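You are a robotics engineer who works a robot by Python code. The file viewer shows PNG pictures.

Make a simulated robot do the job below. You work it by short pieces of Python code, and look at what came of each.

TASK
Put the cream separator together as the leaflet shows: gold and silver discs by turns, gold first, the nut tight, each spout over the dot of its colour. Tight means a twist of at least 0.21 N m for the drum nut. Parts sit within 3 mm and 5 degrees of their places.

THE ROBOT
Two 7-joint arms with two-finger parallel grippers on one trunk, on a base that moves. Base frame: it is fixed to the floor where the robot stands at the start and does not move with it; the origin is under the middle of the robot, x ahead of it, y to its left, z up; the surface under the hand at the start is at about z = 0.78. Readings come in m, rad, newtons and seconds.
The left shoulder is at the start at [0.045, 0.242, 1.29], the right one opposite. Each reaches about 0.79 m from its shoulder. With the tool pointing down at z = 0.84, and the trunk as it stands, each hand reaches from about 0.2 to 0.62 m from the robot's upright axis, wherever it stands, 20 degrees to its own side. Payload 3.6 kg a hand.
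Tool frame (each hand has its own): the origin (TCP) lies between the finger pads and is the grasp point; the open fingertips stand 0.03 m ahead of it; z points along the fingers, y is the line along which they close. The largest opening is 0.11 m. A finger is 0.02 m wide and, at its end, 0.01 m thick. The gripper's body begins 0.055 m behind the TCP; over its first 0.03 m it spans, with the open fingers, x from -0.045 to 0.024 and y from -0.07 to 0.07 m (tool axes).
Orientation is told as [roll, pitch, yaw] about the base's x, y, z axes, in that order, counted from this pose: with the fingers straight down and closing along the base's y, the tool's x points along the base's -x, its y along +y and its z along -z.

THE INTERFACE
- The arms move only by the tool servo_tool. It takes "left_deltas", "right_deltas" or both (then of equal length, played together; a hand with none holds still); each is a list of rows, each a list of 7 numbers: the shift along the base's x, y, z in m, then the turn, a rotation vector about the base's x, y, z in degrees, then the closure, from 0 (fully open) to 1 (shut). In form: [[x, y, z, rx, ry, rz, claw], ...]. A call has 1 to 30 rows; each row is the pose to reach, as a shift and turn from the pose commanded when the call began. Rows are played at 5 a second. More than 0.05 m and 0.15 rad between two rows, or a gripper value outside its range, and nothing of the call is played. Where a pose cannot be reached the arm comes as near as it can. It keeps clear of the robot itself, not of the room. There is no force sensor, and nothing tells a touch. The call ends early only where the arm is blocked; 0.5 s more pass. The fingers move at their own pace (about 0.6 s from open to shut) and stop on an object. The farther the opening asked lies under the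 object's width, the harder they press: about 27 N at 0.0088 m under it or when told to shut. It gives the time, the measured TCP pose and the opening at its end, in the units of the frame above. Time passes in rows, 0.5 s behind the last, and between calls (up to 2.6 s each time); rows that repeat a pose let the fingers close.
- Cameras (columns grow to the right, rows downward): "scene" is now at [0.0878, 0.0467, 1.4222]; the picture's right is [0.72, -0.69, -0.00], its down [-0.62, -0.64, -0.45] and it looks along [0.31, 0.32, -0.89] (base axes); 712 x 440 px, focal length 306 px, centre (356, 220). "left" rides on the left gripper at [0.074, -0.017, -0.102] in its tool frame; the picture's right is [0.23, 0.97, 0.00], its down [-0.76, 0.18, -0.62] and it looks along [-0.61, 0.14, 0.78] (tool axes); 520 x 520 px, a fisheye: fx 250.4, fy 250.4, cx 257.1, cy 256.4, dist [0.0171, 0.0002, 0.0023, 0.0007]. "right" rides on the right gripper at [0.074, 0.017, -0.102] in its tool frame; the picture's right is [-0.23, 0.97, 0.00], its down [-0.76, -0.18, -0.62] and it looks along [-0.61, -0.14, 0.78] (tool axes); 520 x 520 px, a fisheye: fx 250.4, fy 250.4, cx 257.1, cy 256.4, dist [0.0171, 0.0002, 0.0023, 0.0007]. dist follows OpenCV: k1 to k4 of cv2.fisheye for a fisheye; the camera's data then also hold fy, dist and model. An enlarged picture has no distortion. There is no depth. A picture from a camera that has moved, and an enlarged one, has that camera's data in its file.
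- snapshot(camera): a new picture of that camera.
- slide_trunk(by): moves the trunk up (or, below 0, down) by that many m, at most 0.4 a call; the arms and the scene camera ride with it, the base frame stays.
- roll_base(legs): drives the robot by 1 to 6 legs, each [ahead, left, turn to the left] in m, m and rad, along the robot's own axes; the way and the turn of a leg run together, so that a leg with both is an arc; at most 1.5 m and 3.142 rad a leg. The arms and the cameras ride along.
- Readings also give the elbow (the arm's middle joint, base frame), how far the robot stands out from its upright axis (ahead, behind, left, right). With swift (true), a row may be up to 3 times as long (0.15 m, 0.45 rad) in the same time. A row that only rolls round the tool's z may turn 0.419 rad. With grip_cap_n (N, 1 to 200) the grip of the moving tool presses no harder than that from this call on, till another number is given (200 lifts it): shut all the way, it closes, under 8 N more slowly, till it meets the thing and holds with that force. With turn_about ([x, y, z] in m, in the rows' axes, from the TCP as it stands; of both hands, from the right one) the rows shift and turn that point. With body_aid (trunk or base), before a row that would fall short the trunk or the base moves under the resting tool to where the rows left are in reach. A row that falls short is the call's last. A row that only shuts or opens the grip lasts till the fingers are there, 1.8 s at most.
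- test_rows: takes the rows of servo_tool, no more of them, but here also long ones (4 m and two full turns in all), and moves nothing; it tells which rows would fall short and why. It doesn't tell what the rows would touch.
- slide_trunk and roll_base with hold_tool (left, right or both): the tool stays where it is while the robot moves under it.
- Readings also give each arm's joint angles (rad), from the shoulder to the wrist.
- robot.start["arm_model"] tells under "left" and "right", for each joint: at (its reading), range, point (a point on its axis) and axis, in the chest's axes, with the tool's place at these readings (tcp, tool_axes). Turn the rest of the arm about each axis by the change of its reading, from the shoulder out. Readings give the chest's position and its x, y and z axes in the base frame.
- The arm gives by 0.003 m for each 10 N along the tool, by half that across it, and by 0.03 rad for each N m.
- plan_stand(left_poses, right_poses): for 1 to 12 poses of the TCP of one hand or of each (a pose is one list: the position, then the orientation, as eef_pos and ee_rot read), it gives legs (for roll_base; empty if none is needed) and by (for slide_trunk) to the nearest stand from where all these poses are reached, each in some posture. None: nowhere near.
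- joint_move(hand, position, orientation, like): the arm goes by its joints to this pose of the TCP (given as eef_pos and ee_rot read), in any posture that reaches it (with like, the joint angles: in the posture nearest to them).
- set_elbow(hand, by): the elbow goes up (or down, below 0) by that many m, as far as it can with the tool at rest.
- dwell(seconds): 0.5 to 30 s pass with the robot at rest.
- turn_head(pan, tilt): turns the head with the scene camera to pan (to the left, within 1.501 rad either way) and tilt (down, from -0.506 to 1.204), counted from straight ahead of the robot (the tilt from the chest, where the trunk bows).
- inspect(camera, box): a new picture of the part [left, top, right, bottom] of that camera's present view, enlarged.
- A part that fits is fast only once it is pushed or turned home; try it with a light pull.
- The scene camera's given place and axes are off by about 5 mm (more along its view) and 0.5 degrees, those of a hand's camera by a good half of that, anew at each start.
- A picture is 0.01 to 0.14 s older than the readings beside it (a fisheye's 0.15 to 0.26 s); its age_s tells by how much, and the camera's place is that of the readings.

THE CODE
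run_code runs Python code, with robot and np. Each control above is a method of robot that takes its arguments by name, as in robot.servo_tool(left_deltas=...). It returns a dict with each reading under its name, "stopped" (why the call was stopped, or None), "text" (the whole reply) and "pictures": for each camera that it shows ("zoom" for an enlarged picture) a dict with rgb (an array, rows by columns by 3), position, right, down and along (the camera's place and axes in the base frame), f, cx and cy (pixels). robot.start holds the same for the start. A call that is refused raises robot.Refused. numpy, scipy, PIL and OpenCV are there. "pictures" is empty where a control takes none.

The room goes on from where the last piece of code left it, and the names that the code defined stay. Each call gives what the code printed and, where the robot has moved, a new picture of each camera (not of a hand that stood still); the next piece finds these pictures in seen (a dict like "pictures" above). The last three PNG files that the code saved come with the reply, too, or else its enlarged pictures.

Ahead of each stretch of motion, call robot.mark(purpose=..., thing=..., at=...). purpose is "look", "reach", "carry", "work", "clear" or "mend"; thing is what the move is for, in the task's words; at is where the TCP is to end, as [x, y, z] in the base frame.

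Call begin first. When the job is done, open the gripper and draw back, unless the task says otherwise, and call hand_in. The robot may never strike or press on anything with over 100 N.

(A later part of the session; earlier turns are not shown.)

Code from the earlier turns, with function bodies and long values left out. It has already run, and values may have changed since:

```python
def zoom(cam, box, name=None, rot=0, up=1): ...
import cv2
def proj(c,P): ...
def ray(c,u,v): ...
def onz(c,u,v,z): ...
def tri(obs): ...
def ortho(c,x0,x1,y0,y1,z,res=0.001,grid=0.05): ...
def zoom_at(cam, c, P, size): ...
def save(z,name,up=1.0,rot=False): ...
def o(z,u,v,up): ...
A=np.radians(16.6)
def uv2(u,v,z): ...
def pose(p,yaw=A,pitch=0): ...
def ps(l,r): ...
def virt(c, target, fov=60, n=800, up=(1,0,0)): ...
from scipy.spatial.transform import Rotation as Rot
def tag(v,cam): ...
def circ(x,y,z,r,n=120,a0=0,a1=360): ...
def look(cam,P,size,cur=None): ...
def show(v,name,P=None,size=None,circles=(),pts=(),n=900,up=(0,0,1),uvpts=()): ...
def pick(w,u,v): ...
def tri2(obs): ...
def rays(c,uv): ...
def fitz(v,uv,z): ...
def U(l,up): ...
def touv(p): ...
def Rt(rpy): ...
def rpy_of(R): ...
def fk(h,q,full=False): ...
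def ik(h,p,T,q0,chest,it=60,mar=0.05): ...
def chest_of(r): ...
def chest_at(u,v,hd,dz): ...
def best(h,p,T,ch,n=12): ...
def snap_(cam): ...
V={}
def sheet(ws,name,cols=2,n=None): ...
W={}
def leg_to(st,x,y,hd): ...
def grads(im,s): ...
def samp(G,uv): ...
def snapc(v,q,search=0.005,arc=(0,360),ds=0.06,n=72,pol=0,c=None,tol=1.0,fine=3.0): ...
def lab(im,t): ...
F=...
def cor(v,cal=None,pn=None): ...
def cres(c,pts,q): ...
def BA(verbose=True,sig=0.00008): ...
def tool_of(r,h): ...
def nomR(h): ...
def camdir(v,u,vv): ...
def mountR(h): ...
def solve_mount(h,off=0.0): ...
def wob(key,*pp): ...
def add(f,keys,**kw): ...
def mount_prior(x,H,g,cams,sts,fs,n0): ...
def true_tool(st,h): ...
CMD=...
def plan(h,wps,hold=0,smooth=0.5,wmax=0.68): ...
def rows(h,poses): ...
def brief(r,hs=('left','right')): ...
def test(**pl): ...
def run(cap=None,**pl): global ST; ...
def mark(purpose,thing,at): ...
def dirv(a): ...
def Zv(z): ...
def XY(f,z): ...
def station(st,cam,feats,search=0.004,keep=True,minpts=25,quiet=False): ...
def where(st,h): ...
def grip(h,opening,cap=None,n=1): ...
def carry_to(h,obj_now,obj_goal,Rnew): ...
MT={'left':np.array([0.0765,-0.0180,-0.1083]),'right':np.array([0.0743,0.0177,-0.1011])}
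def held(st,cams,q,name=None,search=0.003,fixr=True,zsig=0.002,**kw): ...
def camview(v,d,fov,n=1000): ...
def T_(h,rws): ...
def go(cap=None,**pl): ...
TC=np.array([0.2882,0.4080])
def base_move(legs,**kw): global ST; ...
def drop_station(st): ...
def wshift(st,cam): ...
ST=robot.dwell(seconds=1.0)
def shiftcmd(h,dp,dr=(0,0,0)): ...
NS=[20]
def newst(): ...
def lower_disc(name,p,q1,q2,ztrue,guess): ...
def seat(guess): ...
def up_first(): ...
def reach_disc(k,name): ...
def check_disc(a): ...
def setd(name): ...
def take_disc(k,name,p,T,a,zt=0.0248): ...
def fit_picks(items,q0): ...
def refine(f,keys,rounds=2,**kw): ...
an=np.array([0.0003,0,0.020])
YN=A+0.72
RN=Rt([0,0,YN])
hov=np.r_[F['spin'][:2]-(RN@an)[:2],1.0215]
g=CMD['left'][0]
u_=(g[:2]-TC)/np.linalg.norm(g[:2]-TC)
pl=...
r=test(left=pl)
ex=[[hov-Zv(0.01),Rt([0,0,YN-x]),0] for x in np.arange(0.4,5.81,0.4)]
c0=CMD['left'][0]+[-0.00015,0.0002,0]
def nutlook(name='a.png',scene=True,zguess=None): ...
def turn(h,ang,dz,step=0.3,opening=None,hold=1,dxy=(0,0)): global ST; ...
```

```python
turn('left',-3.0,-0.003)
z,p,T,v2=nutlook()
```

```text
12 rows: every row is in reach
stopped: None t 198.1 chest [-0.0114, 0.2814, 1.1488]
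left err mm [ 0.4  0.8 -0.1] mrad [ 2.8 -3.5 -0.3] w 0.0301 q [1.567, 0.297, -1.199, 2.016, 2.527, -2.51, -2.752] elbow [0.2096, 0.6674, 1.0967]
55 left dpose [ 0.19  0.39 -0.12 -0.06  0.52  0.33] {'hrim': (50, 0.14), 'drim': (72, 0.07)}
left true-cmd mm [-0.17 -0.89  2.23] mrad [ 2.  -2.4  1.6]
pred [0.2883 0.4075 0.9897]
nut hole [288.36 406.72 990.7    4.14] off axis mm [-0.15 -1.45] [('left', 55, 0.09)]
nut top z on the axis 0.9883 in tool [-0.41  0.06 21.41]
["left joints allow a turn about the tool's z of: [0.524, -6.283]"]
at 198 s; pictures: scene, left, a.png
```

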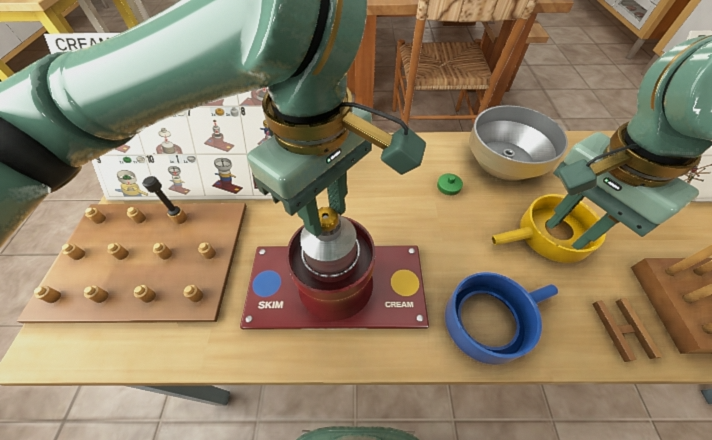

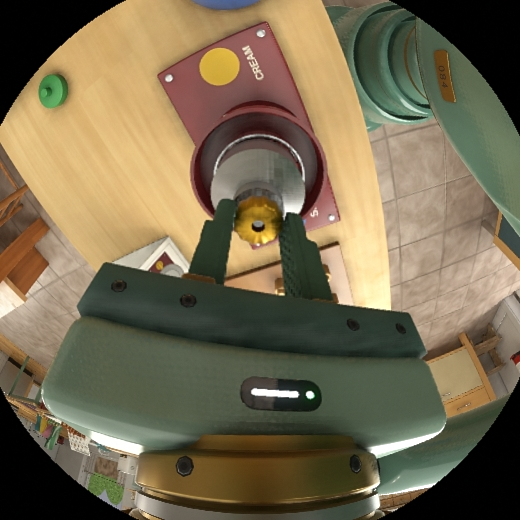

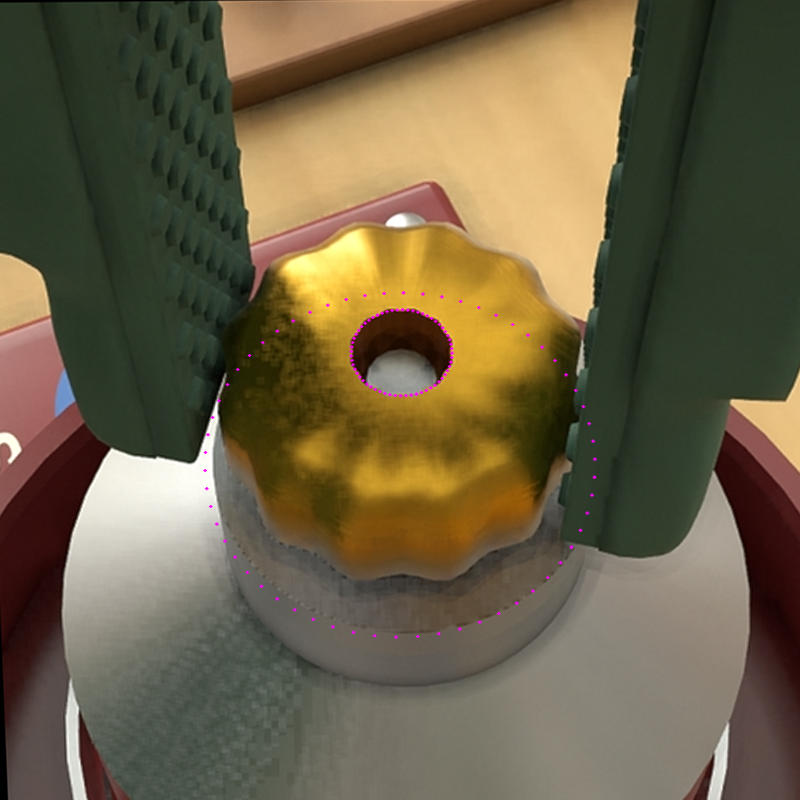

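```python
def depth(st):
    """nut top above the spindle's top, both seen in one picture"""
    cc=cor(V[st,'left','all']); p,T=true_tool(st,'left')
    v=look('left',XY('spin',0.985),0.02,V[st,'left','all']); v['st']=(st,'left'); return v
print(ST['left_joint angles'])
st55=str(NS[0]); vb=depth(st55)
go(left=[[CMD['left'][0],CMD['left'][1],0.042]]*2)
st=newst(); station(st,'left',[('hrim',dict(arc=(-90,90))),'drim','ydot'],keep=False); p,T=where(st,'left')
va=depth(st)
cc=cor(V[st,'left','all']); d=np.stack([cc['right'],cc['down'],cc['along']],1).T@(XY('spin',0.986)-cc['position'])
sheet([camview(vb,d,7,600)[:, :],camview(va,d,7,600)],'a.png')
station(st,'scene',['ydot','bdot',('hrim',dict(arc=(-90,90)))],keep=False)
v=look('scene',XY('spin',0.975),0.07,V[st,'scene','all']); v['st']=(st,'scene'); show(v,'b.png',XY('spin',0.975),0.07,circles=[F['spin']],n=800)
```

```text
[1.567, 0.297, -1.199, 2.016, 2.527, -2.51, -2.752]
2 rows: every row is in reach
stopped: None t 198.8 chest [-0.0115, 0.2813, 1.1488]
left err mm [-2.1 -0.9  0.5] mrad [ 2.8 -3.5 -0.3] w 0.0424 q [1.564, 0.297, -1.199, 2.014, 2.524, -2.51, -2.752] elbow [0.2076, 0.6651, 1.0964]
56 left dpose [-0.15 -0.08 -0.26  0.14  0.44  2.31] {'hrim': (52, 0.13), 'drim': (72, 0.07), 'ydot': (72, 0.04)}
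left true-cmd mm [-0.25 -1.1   0.63] mrad [2.1 0.3 1. ]
56 scene dpose [ 0.08 -0.19 -0.16 -0.09 -0.13  0.01] {'ydot': (72, 0.04), 'bdot': (72, 0.03), 'hrim': (70, 0.09)}
at 199 s; pictures: scene, left, a.png, b.png
```

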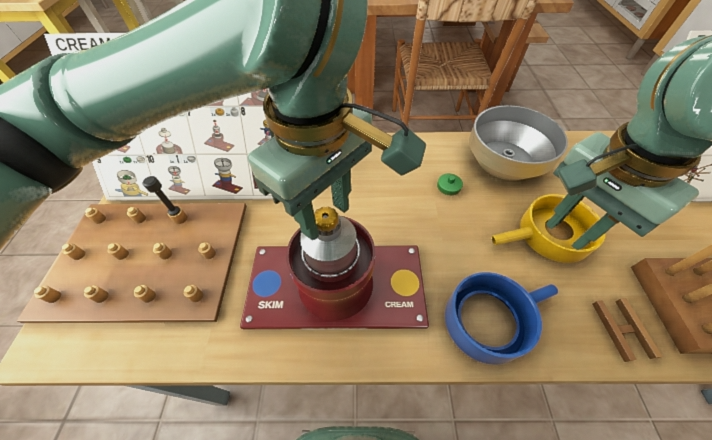

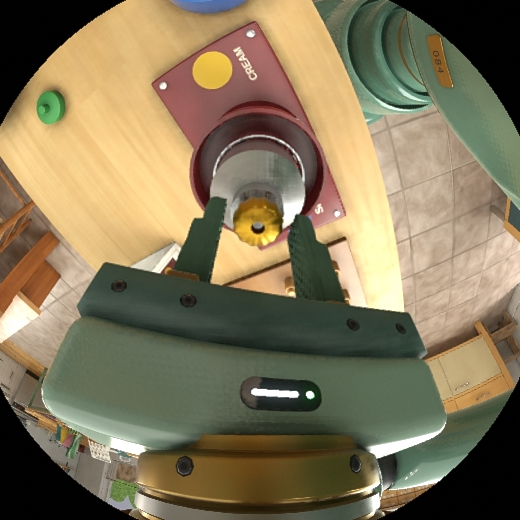

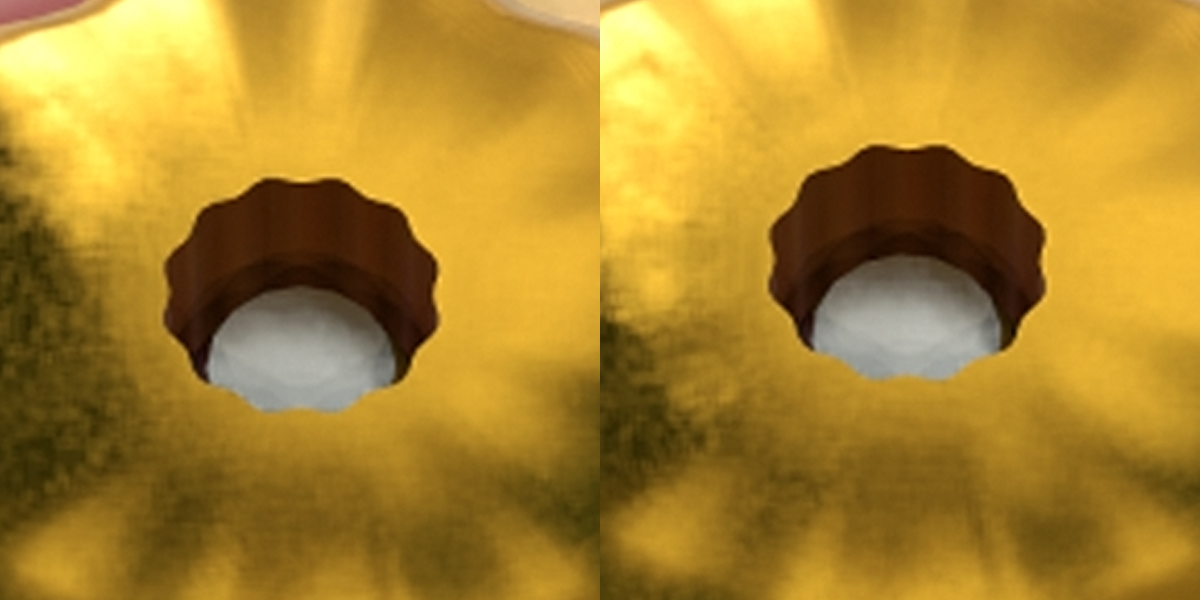

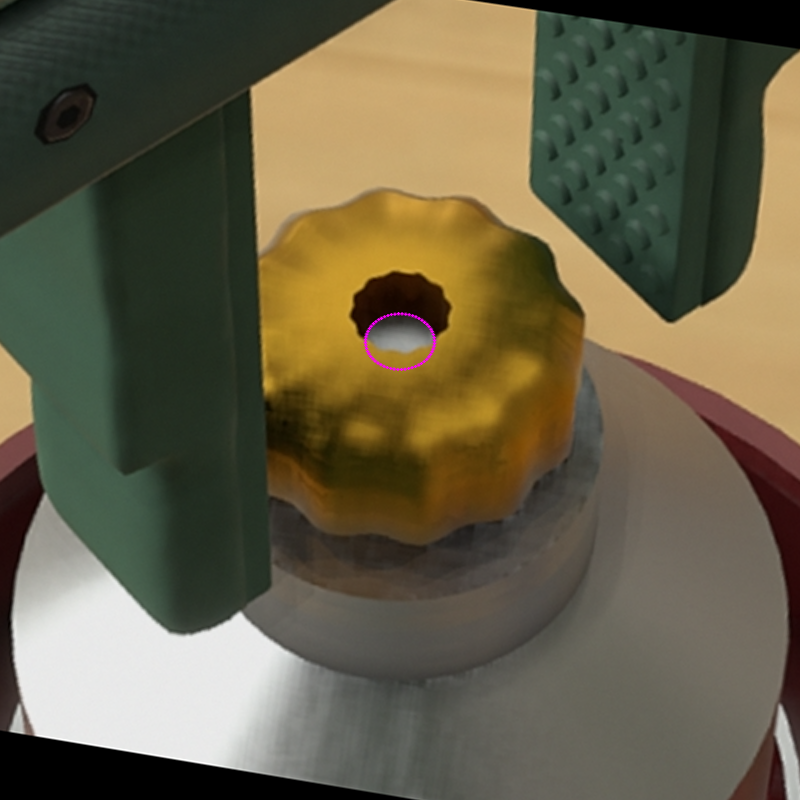

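```python
shiftcmd('left',[0,-0.4,0.5])
turn('left',2*np.pi,0.002,step=0.4,hold=0,dxy=(0,0.0004))
grip('left',0.0)
z,p,T,v3=nutlook()
```

```text
17 rows: every row is in reach
stopped: None t 202.6 chest [-0.012, 0.2802, 1.1493]
left err mm [-0.3  0.2 -2.1] mrad [4.  1.5 3.7] w 0.0424 q [2.532, 0.169, -2.192, 2.009, 2.522, -1.115, 2.539] elbow [0.1536, 0.6146, 1.3507]
stopped: None t 203.4 chest [-0.0116, 0.2803, 1.1492]
left err mm [-0.   0.3 -1.8] mrad [3.6 0.6 1.7] w 0.0304 q [2.534, 0.169, -2.192, 2.012, 2.519, -1.114, 2.539] elbow [0.1536, 0.6119, 1.3521]
57 left dpose [-0.63 -0.92 -1.5  -0.9   0.64  3.96] {'hrim': (50, 0.15), 'drim': (72, 0.07), 'ydot': (72, 0.06)}
left true-cmd mm [ 0.1  -0.56  0.16] mrad [ 3.6  2.2 -0.9]
pred [0.2884 0.4079 0.9902]
nut hole [288.39 406.66 990.79   4.12] off axis mm [-0.12 -1.51] [('left', 55, 0.09)]
nut top z on the axis 0.9883 in tool [-0.    0.06 21.84]
["left joints allow a turn about the tool's z of: [6.283, -0.873]"]
at 203 s; pictures: scene, left, a.png
```

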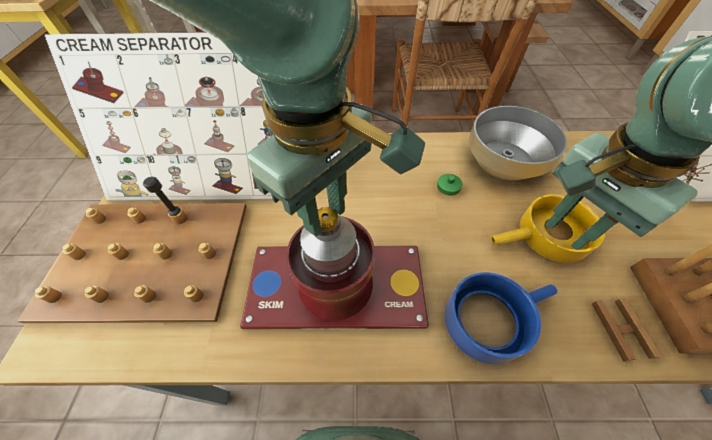

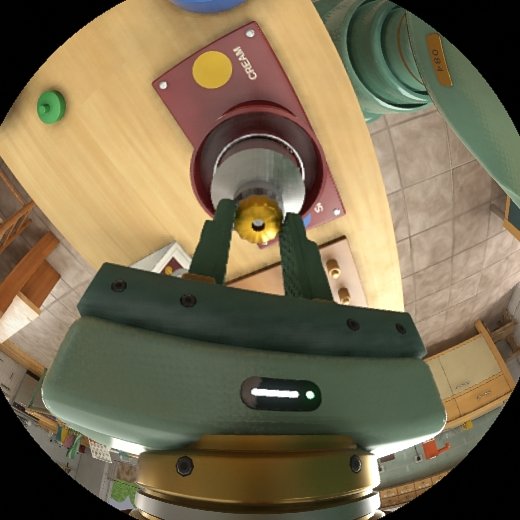

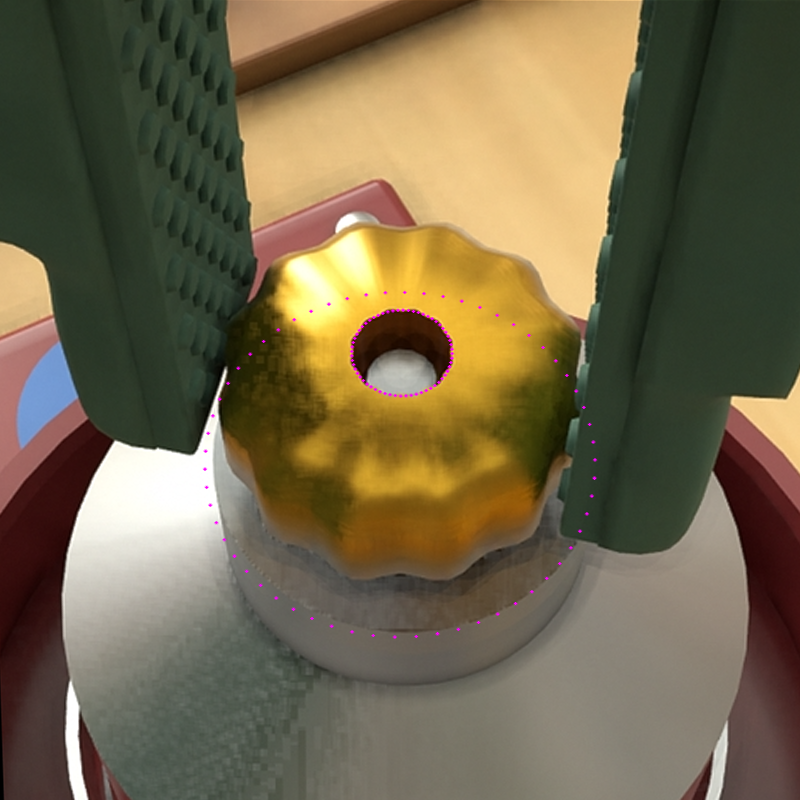

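```python
def nutstate(name='a.png'):
    st=newst()
    station(st,'left',[('hrim',dict(arc=(-90,90))),'drim']+[f for f in('ydot','bdot') if (CMD['left'][1].T@(F[f][:3]-F['spin'][:3]))[0]>-0.06],keep=False,quiet=True)
    p,T=where(st,'left')
    v=look('left',XY('spin',0.985),0.02,V[st,'left','all']); v['st']=(st,'left')
    v2=look('left',XY('spin',0.98),0.06,V[st,'left','all']); v2['st']=(st,'left')
    d=mountR('left').T@(np.array([0,0,0.0235])-MT['left'])
    a_=camview(v,d,6.5,600); b_=camview(v2,d,22,600)
    NUTIM.append((a_,b_))
    sheet([x for pr in NUTIM[-2:] for x in pr],name,2)
    print('width',ST['left_width'],[l for l in ST['text'].split('\n') if 'allow' in l])
    return st
NUTIM=[]; nutstate()
turn('left',-np.pi,-0.002)
nutstate()
```

```text
left true-cmd mm [ 0.09 -0.56  0.14] mrad [ 3.6  2.2 -0.8]
width 0.0304 ["left joints allow a turn about the tool's z of: [6.283, -0.873]"]
13 rows: every row is in reach
stopped: None t 206.2 chest [-0.0117, 0.2803, 1.1493]
left err mm [-0.1  0.3 -0.4] mrad [ 0.   0.  -3.7] w 0.0304 q [1.939, 0.367, -1.583, 2.014, 2.344, -1.874, -0.042] elbow [0.197, 0.6832, 1.2014]
left true-cmd mm [2.6  0.16 1.53] mrad [-4.9 20.5 35.2]
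width 0.0304 ["left joints allow a turn about the tool's z of: [3.665, -4.014]"]
at 206 s; pictures: scene, left, a.png
```

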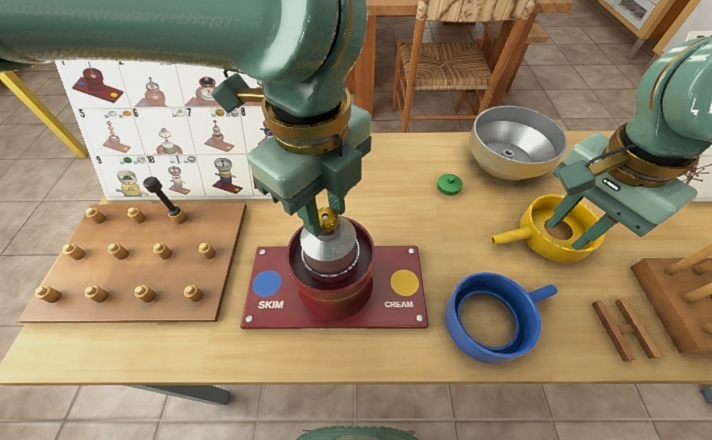

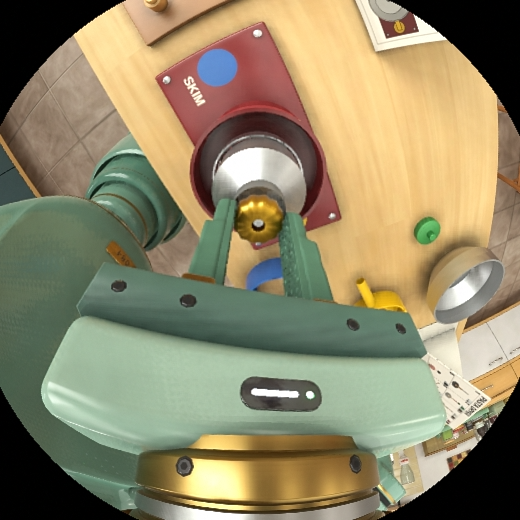

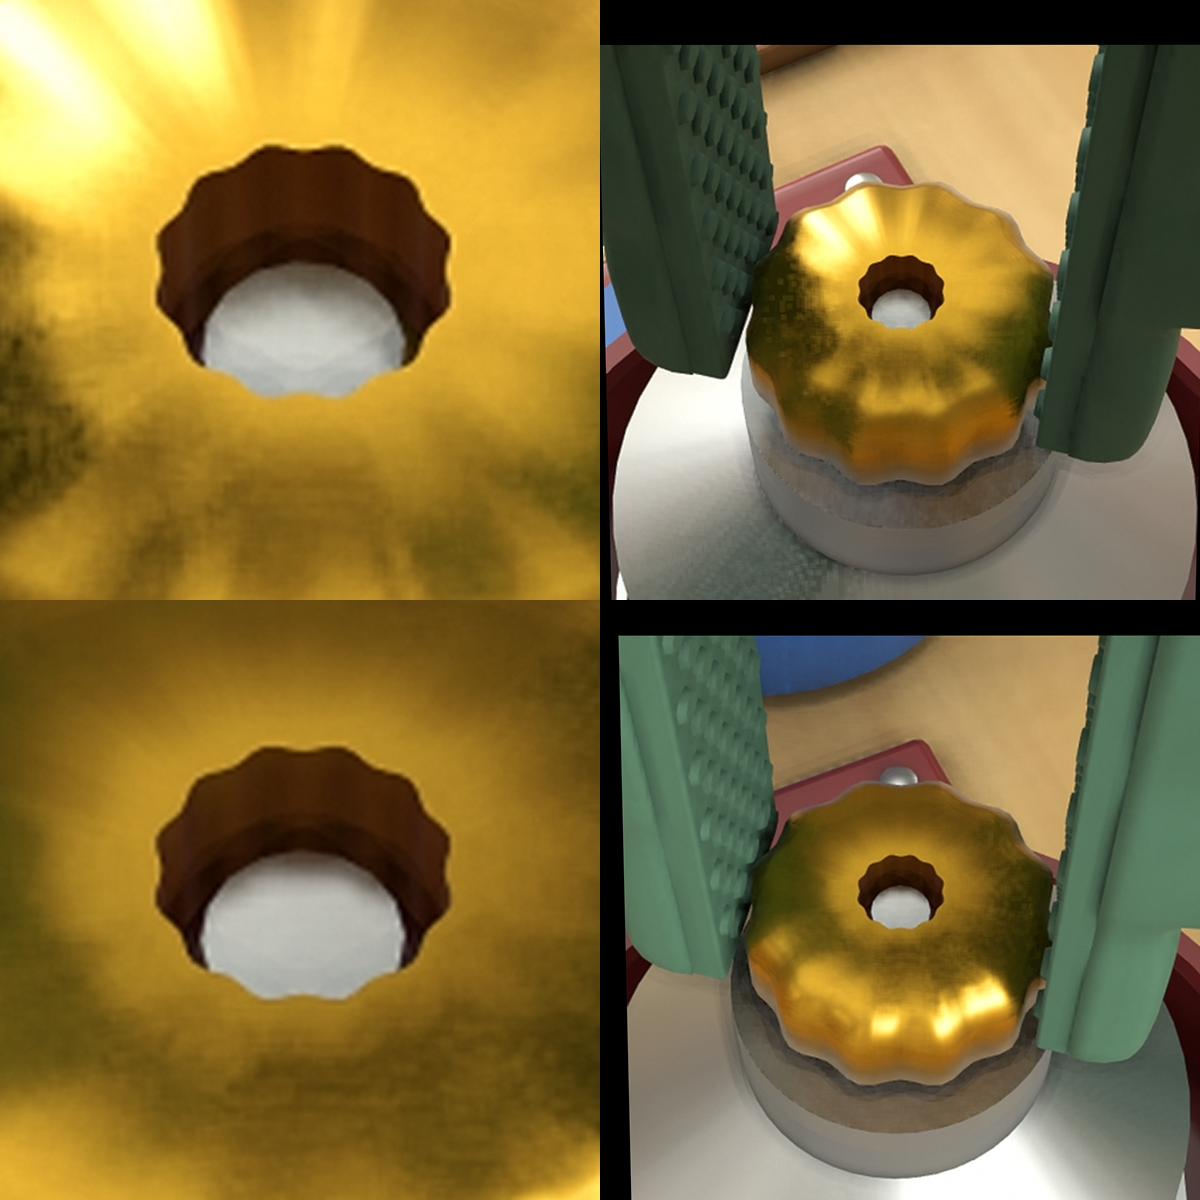

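```python
turn('left',-np.pi,0.0,step=0.38,hold=2)
st=nutstate()
# height of the board the nut stood on, for the nut's thickness
W['x1']=show(V['1','left','r0'],None,uv2(0.335,0.50,0.793),0.04,n=500); W['x2']=show(V['1','scene','rack'],None,uv2(0.335,0.50,0.793),0.04,n=500); W['x3']=show(V['0','left','rack'],None,uv2(0.335,0.50,0.793),0.04,n=500)
sheet([W['x1'],W['x2'],W['x3']],'b.png',3)
station(st,'scene',['ydot','bdot',('hrim',dict(arc=(-90,90)))],keep=False)
v=look('scene',XY('spin',0.975),0.06,V[st,'scene','all']); v['st']=(st,'scene'); W['ns']=show(v,'c.png',XY('spin',0.975),0.06,circles=[F['spin']],n=900)
```

```text
12 rows: every row is in reach
stopped: None t 208.6 chest [-0.0105, 0.2808, 1.1487]
left err mm [-0.4 -0.8 -0.2] mrad [ 0.1 -2.2 -2.3] w 0.0304 q [1.546, 0.291, -1.182, 2.012, 2.543, -2.546, -2.731] elbow [0.2078, 0.6691, 1.0929]
left true-cmd mm [-0.18 -0.54  1.02] mrad [-0.3 -1.5  3.4]
width 0.0304 ["left joints allow a turn about the tool's z of: [0.524, -6.283]"]
60 scene dpose [-0.02 -0.22 -0.16 -0.08  0.05  0.23] {'ydot': (72, 0.04), 'bdot': (72, 0.03), 'hrim': (70, 0.1)}
at 209 s; pictures: scene, left, a.png, b.png, c.png
```

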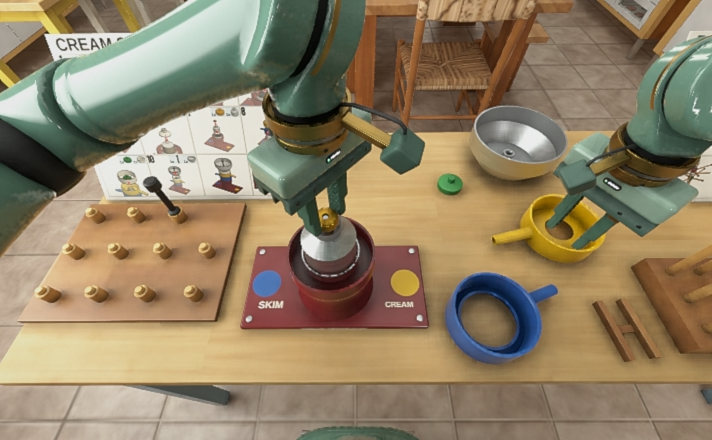

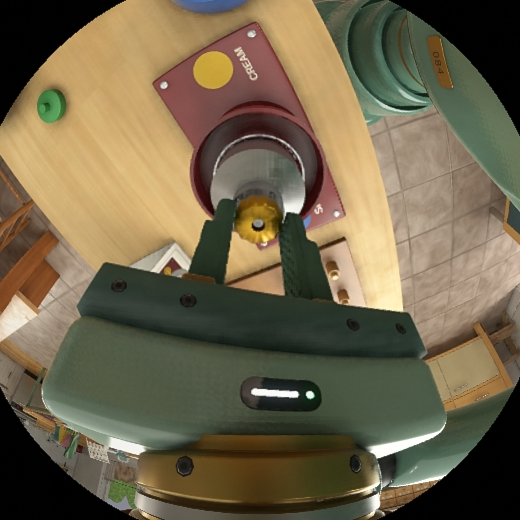

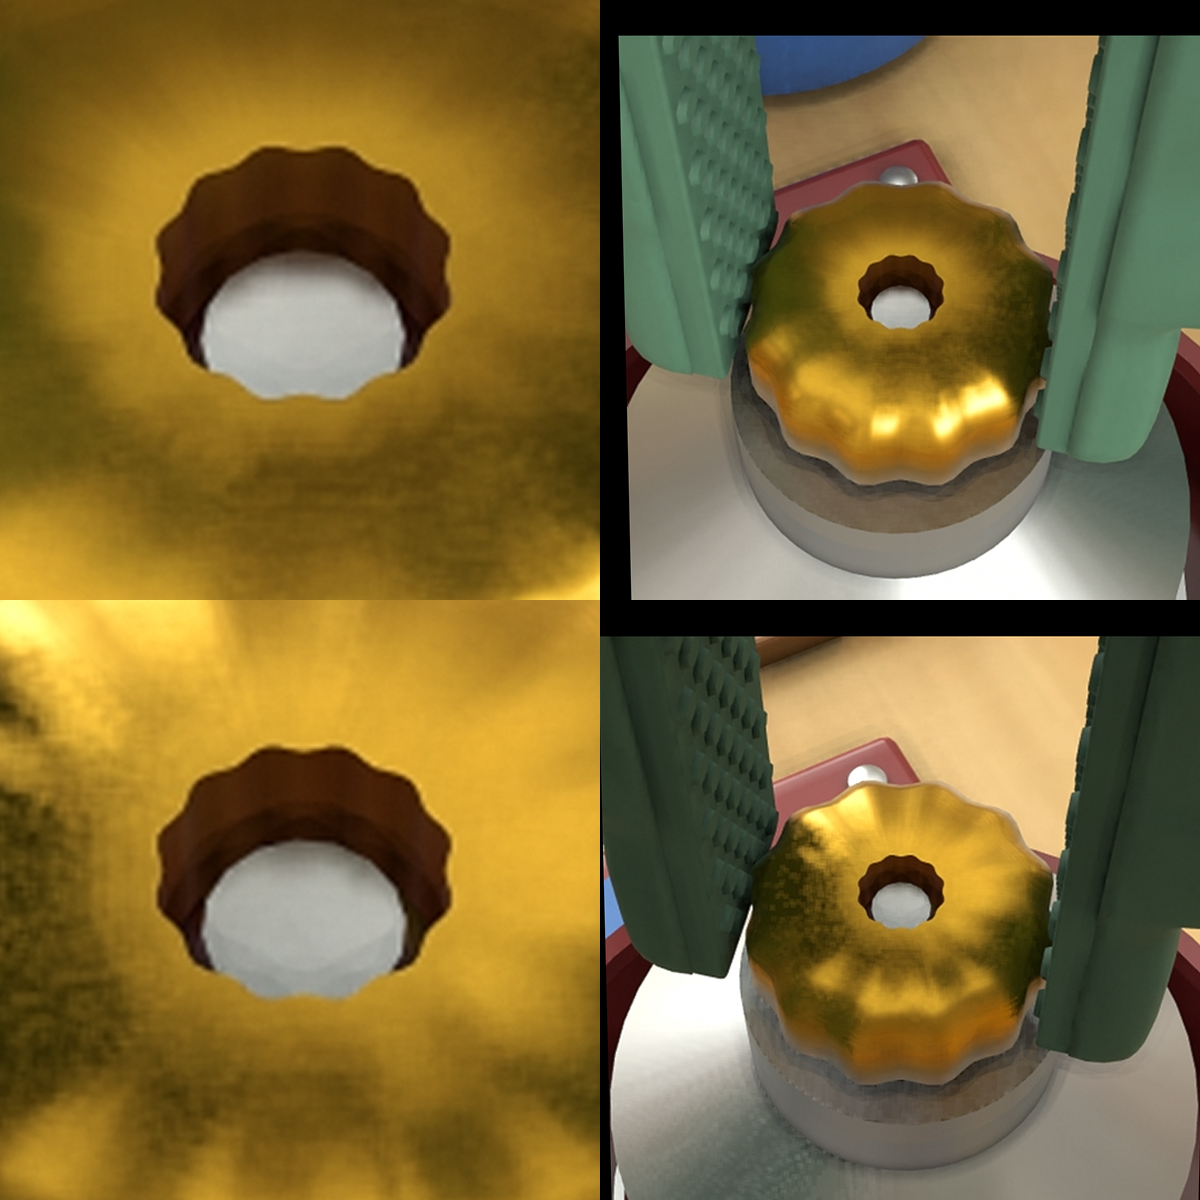

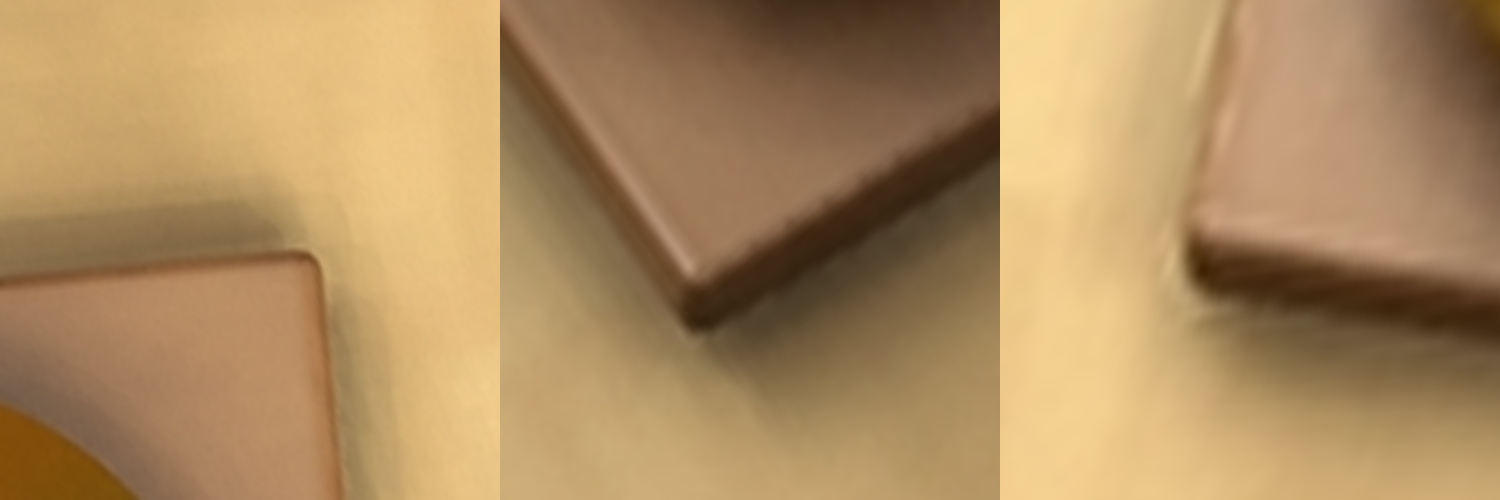

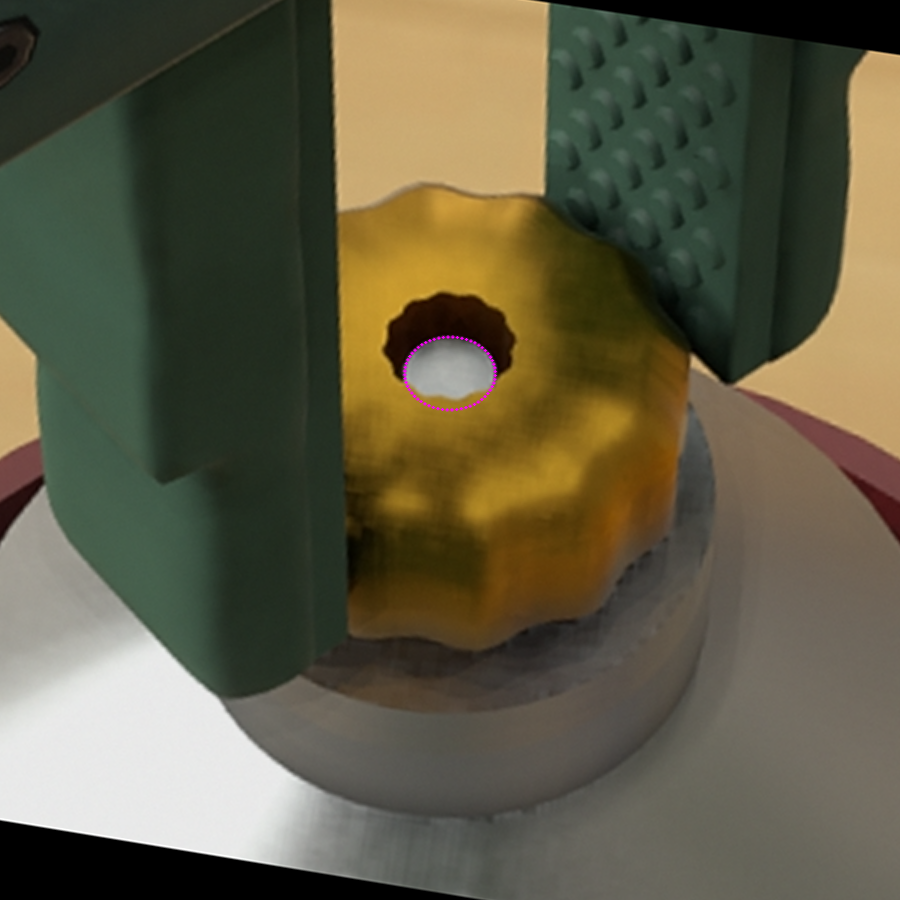

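```python
pb,e=tri2([pick(W['x1'],312,262),pick(W['x2'],195,282),pick(W['x3'],198,232)]); print('board top',pb,e,'nut height',F['nuthole'][2]-pb[2])
def z_on_axis(w,u,v):
    d=ray(w,u,v); t=((F['spin'][:2]-w['position'][:2])@d[:2])/(d[:2]@d[:2]); return w['position'][2]+t*d[2]
print('nut top',z_on_axis(W['ns'],450,346))
print('hood top near edge',[onz(W['ns'],450,713,zz)[:2]-F['spin'][:2] for zz in(0.969,0.970,0.971)],[np.linalg.norm(onz(W['ns'],450,713,zz)[:2]-F['spin'][:2]) for zz in(0.969,0.970,0.971)])
def rewind(ang,dz=0.0):
    go(left=[[CMD['left'][0],CMD['left'][1],0.042]]*1)
    turn('left',ang,dz,step=0.41,hold=0)
    grip('left',0.0)
rewind(2*np.pi,-0.0003)
turn('left',-2*np.pi,-0.00125,step=0.38,hold=2)
st=nutstate()
```

```text
board top [0.1734 0.5745 0.7912] [0.00022003478598833193, 0.0003844846059219178, 0.0004659291452296457] nut height 0.015086532858952784
nut top 0.9865843120398547
hood top near edge [array([-0.0151, -0.0079]), array([-0.0156, -0.0082]), array([-0.0162, -0.0085])] [np.float64(0.017010253082531433), np.float64(0.01765506374545613), np.float64(0.018299874504676555)]
1 rows: every row is in reach
stopped: None t 209.2 chest [-0.0105, 0.2808, 1.1486]
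left err mm [-0.8 -1.1 -0.7] mrad [ 0.1 -2.2 -2.3] w 0.0423 q [1.546, 0.291, -1.182, 2.014, 2.543, -2.546, -2.73] elbow [0.2069, 0.6659, 1.0921]
17 rows: every row is in reach
stopped: None t 213.1 chest [-0.0104, 0.2809, 1.1487]
left err mm [ 0.1  0.1 -1.2] mrad [1.6 3.7 5.7] w 0.0423 q [2.539, 0.162, -2.201, 2.011, 2.524, -1.101, 2.531] elbow [0.1527, 0.6104, 1.3515]
stopped: None t 213.8 chest [-0.0105, 0.2804, 1.1487]
left err mm [-0.7 -0.4 -0.9] mrad [-1.   2.6  5.7] w 0.0303 q [2.539, 0.164, -2.201, 2.012, 2.525, -1.101, 2.531] elbow [0.1537, 0.6113, 1.3505]
20 rows: every row is in reach
stopped: None t 217.9 chest [-0.0115, 0.2791, 1.1486]
left err mm [-0.3  0.1  0.2] mrad [-0.3 -3.1 -3.3] w 0.0303 q [1.55, 0.295, -1.185, 2.018, 2.534, -2.536, -2.737] elbow [0.2086, 0.6666, 1.0925]
left true-cmd mm [-0.23 -0.91  0.97] mrad [ 2.2 -2.6 -0.5]
width 0.0303 ["left joints allow a turn about the tool's z of: [0.524, -6.283]"]
at 218 s; pictures: scene, a.png
```

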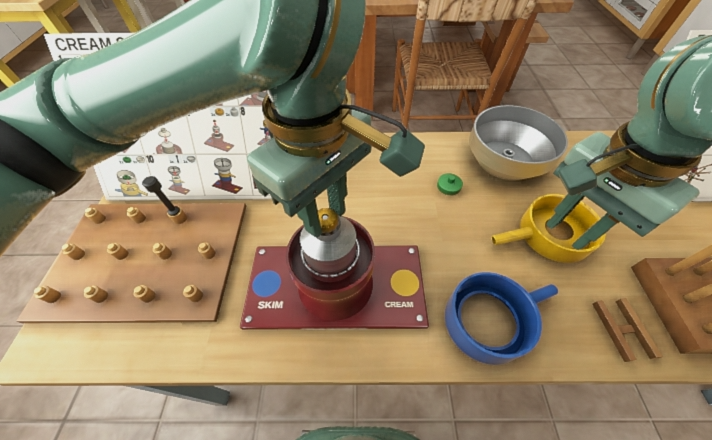

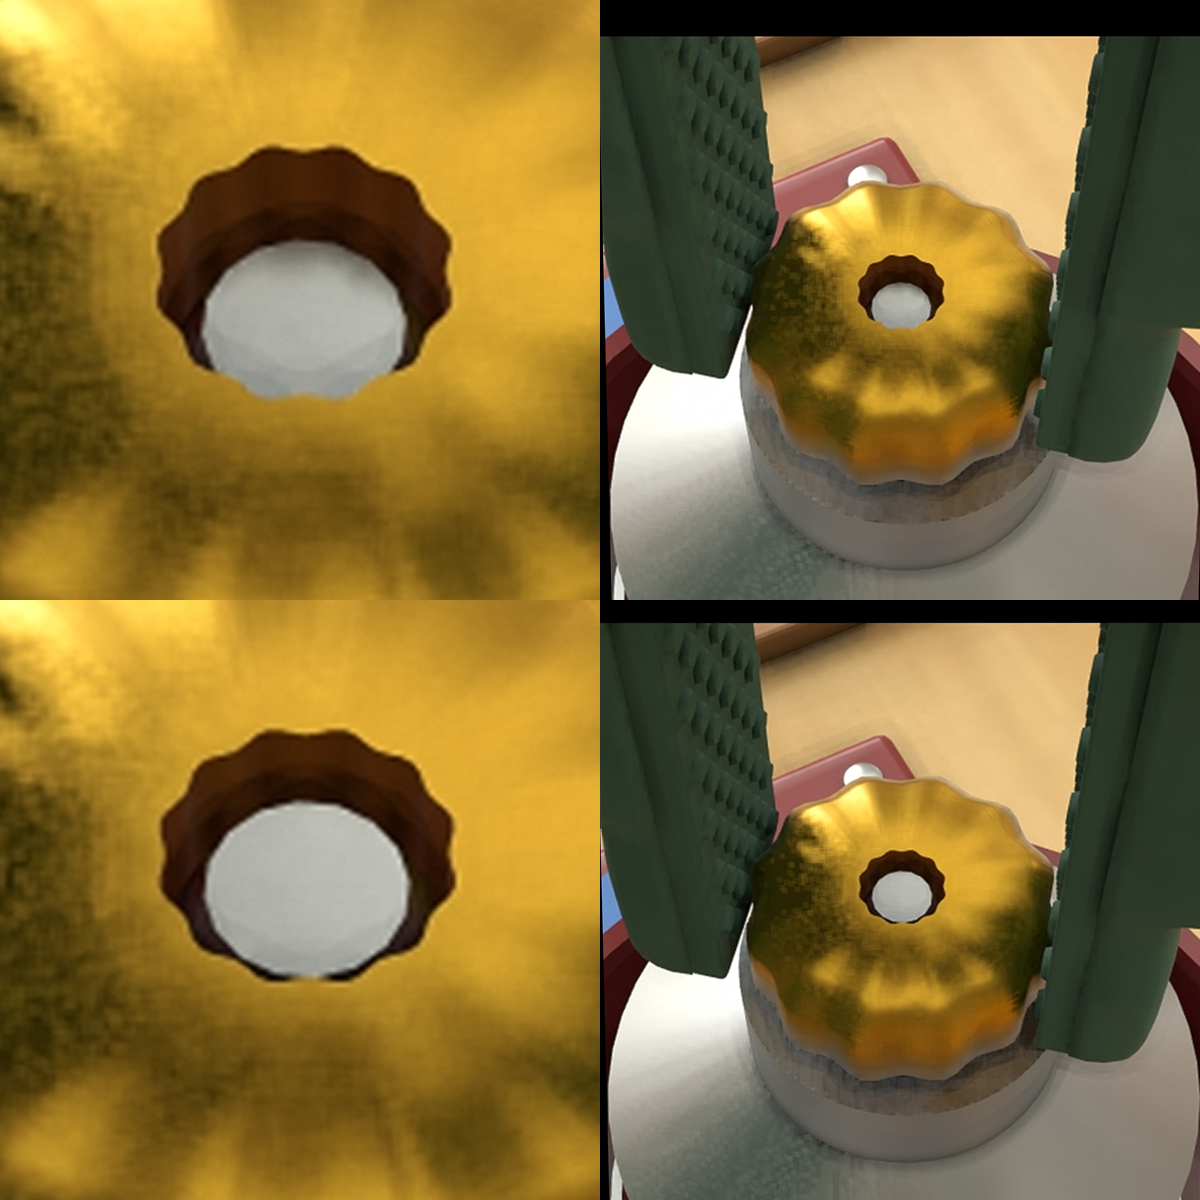

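```python
def nutmeasure(im):
    """lobe phase (deg, tool frame) and spindle depth (mm) from the close view of the bore"""
    f=im.astype(float); gold=(f[...,0]-f[...,2]>70)&(f[...,1]>62)
    m=(~gold).astype(np.uint8); m=cv2.morphologyEx(m,cv2.MORPH_OPEN,np.ones((5,5),np.uint8))
    n,labl=cv2.connectedComponents(m); k=labl[290,300]; hole=(labl==k).astype(np.uint8)
    cs,_=cv2.findContours(hole,cv2.RETR_EXTERNAL,cv2.CHAIN_APPROX_NONE); c=max(cs,key=len)[:,0].astype(float)
    (cx,cy),(w_,h_),an_=cv2.fitEllipse(c.astype(np.float32)); sq=min(w_,h_)/max(w_,h_)
    x=c[:,0]-cx; y=(c[:,1]-cy)/sq; th=np.arctan2(y,x); r=np.hypot(x,y)
    M=np.c_[np.ones(len(r)),np.cos(th),np.sin(th),np.cos(2*th),np.sin(2*th),np.cos(12*th),np.sin(12*th)]; s=np.linalg.lstsq(M,r,rcond=None)[0]
    ph=np.degrees(np.arctan2(s[6],s[5]))/12
    grey=((f[...,2]>110)&(hole>0)); col=grey[:,int(cx)-15:int(cx)+15]; top=np.mean([np.argmax(col[:,j]) for j in range(30)])
    return round(ph,2),round((top-cy+3.0*35.3*sq)/18.5,2),round(max(w_,h_))
for a_,b_ in NUTIM: print(nutmeasure(a_))
def nstep(deg):
    turn('left',-np.radians(deg),-0.00125*deg/360,step=0.3,hold=2)
    nutstate(); m=nutmeasure(NUTIM[-1][0]); lag=Rot.from_matrix(Rt(ST['left_ee_rot'])@CMD['left'][1].T).as_rotvec()[2]
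    print('   -> phase, depth, size',m,'lag mrad',round(lag*1000,1)); return m,lag
rewind(2*np.pi,-0.0003)
nutstate(); m0=nutmeasure(NUTIM[-1][0]); print(m0)
tot=0
for deg in(90,60,60,60,45,45):
    m,lag=nstep(deg); tot+=deg
    if lag>0.009 or abs((m[0]-m0[0]+15)%30-15)>1.5 or abs(m0[1]-m[1]-1.25*tot/360)>0.12: break
print('turned',tot)
```

```text
(np.float64(-14.76), np.float64(6.07), 289)
(np.float64(-14.84), np.float64(4.98), 290)
(np.float64(-14.92), np.float64(4.06), 290)
(np.float64(14.53), np.float64(2.05), 290)
1 rows: every row is in reach
stopped: None t 218.6 chest [-0.0116, 0.2794, 1.1486]
left err mm [-1.5  0.6 -1. ] mrad [-0.3 -3.1 -5.3] w 0.0425 q [1.548, 0.297, -1.187, 2.021, 2.534, -2.536, -2.738] elbow [0.2063, 0.6687, 1.0893]
17 rows: every row is in reach
stopped: None t 222.4 chest [-0.0109, 0.281, 1.1481]
left err mm [-0.1  0.3 -1.7] mrad [2.5 3.3 5.7] w 0.0425 q [2.548, 0.155, -2.211, 2.011, 2.536, -1.093, 2.517] elbow [0.1499, 0.6092, 1.3538]
stopped: None t 222.9 chest [-0.0111, 0.2809, 1.1481]
left err mm [-0.5 -0.  -1.2] mrad [ 3.7 -1.6 -0.3] w 0.0304 q [2.552, 0.155, -2.21, 2.014, 2.529, -1.089, 2.517] elbow [0.1519, 0.6091, 1.3538]
left true-cmd mm [-0.21 -0.67  0.82] mrad [ 5.5 -2.1  2.1]
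width 0.0304 ["left joints allow a turn about the tool's z of: [6.283, -0.873]"]
(np.float64(-14.99), np.float64(2.03), 291)
9 rows: every row is in reach
stopped: None t 224.8 chest [-0.0111, 0.2808, 1.1482]
left err mm [-0.4 -0.1 -1.1] mrad [1.3 0.5 1.5] w 0.0304 q [2.236, 0.316, -1.887, 2.014, 2.361, -1.487, 1.29] elbow [0.1786, 0.6645, 1.2759]
left true-cmd mm [ 0.26 -0.33  0.95] mrad [2.3 2.4 3.7]
width 0.0304 ["left joints allow a turn about the tool's z of: [5.236, -2.443]"]
   -> phase, depth, size (np.float64(14.78), np.float64(1.68), 291) lag mrad 1.5
7 rows: every row is in reach
stopped: None t 226.3 chest [-0.0111, 0.2808, 1.1481]
left err mm [-0.6 -0.1 -1.1] mrad [ 1.3 -2.9  2.7] w 0.0304 q [2.044, 0.358, -1.693, 2.018, 2.334, -1.73, 0.403] elbow [0.195, 0.6808, 1.2283]
left true-cmd mm [ 0.35 -0.29  0.77] mrad [ 0.6 -0.3  4.3]
width 0.0304 ["left joints allow a turn about the tool's z of: [4.189, -3.491]"]
   -> phase, depth, size (np.float64(14.73), np.float64(1.43), 292) lag mrad 2.7
7 rows: every row is in reach
stopped: None t 227.9 chest [-0.0106, 0.2807, 1.1462]
left err mm [-0.6 -0.  -1.1] mrad [-1.6 -1.2 -0.1] w 0.0304 q [1.859, 0.365, -1.496, 2.019, 2.358, -1.991, -0.485] elbow [0.2021, 0.6828, 1.1732]
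left true-cmd mm [ 0.21 -0.35  0.79] mrad [-2.2 -2.   1.5]
width 0.0304 ["left joints allow a turn about the tool's z of: [3.142, -4.538]"]
   -> phase, depth, size (np.float64(14.67), np.float64(1.35), 293) lag mrad -0.1
7 rows: every row is in reach
stopped: None t 229.4 chest [-0.0107, 0.2817, 1.149]
left err mm [-0.6  0.1 -1.1] mrad [-2.7  1.2 -0.1] w 0.0304 q [1.669, 0.335, -1.314, 2.016, 2.421, -2.278, -1.353] elbow [0.2063, 0.6784, 1.125]
left true-cmd mm [ 0.11 -0.51  0.68] mrad [-2.4  0.2  1.3]
width 0.0304 ["left joints allow a turn about the tool's z of: [2.094, -5.585]"]
   -> phase, depth, size (np.float64(14.64), np.float64(1.15), 292) lag mrad -0.1
6 rows: every row is in reach
stopped: None t 230.7 chest [-0.0108, 0.2816, 1.1491]
left err mm [-1.2 -0.9 -0.5] mrad [-0.4  0.9  0.3] w 0.0304 q [1.618, 0.319, -1.264, 2.014, 2.456, -2.374, -2.072] elbow [0.2063, 0.6732, 1.1088]
left true-cmd mm [-0.06 -0.64  0.74] mrad [-0.   0.6  2.6]
width 0.0304 ["left joints allow a turn about the tool's z of: [1.222, -6.283]"]
   -> phase, depth, size (np.float64(14.66), np.float64(0.89), 291) lag mrad 0.3
6 rows: every row is in reach
stopped: None t 232.0 chest [-0.0106, 0.2816, 1.1487]
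left err mm [-1.1 -1.  -0.4] mrad [ 2.5  3.2 -2.3] w 0.0304 q [1.536, 0.288, -1.178, 2.012, 2.546, -2.564, -2.717] elbow [0.2084, 0.6655, 1.0854]
left true-cmd mm [-0.21 -0.63  0.87] mrad [ 3.8 -0.4  1.7]
width 0.0304 ["left joints allow a turn about the tool's z of: [0.524, -6.283]"]
   -> phase, depth, size (np.float64(14.67), np.float64(0.75), 291) lag mrad -2.3
turned 360
at 232 s; pictures: scene, a.png
```

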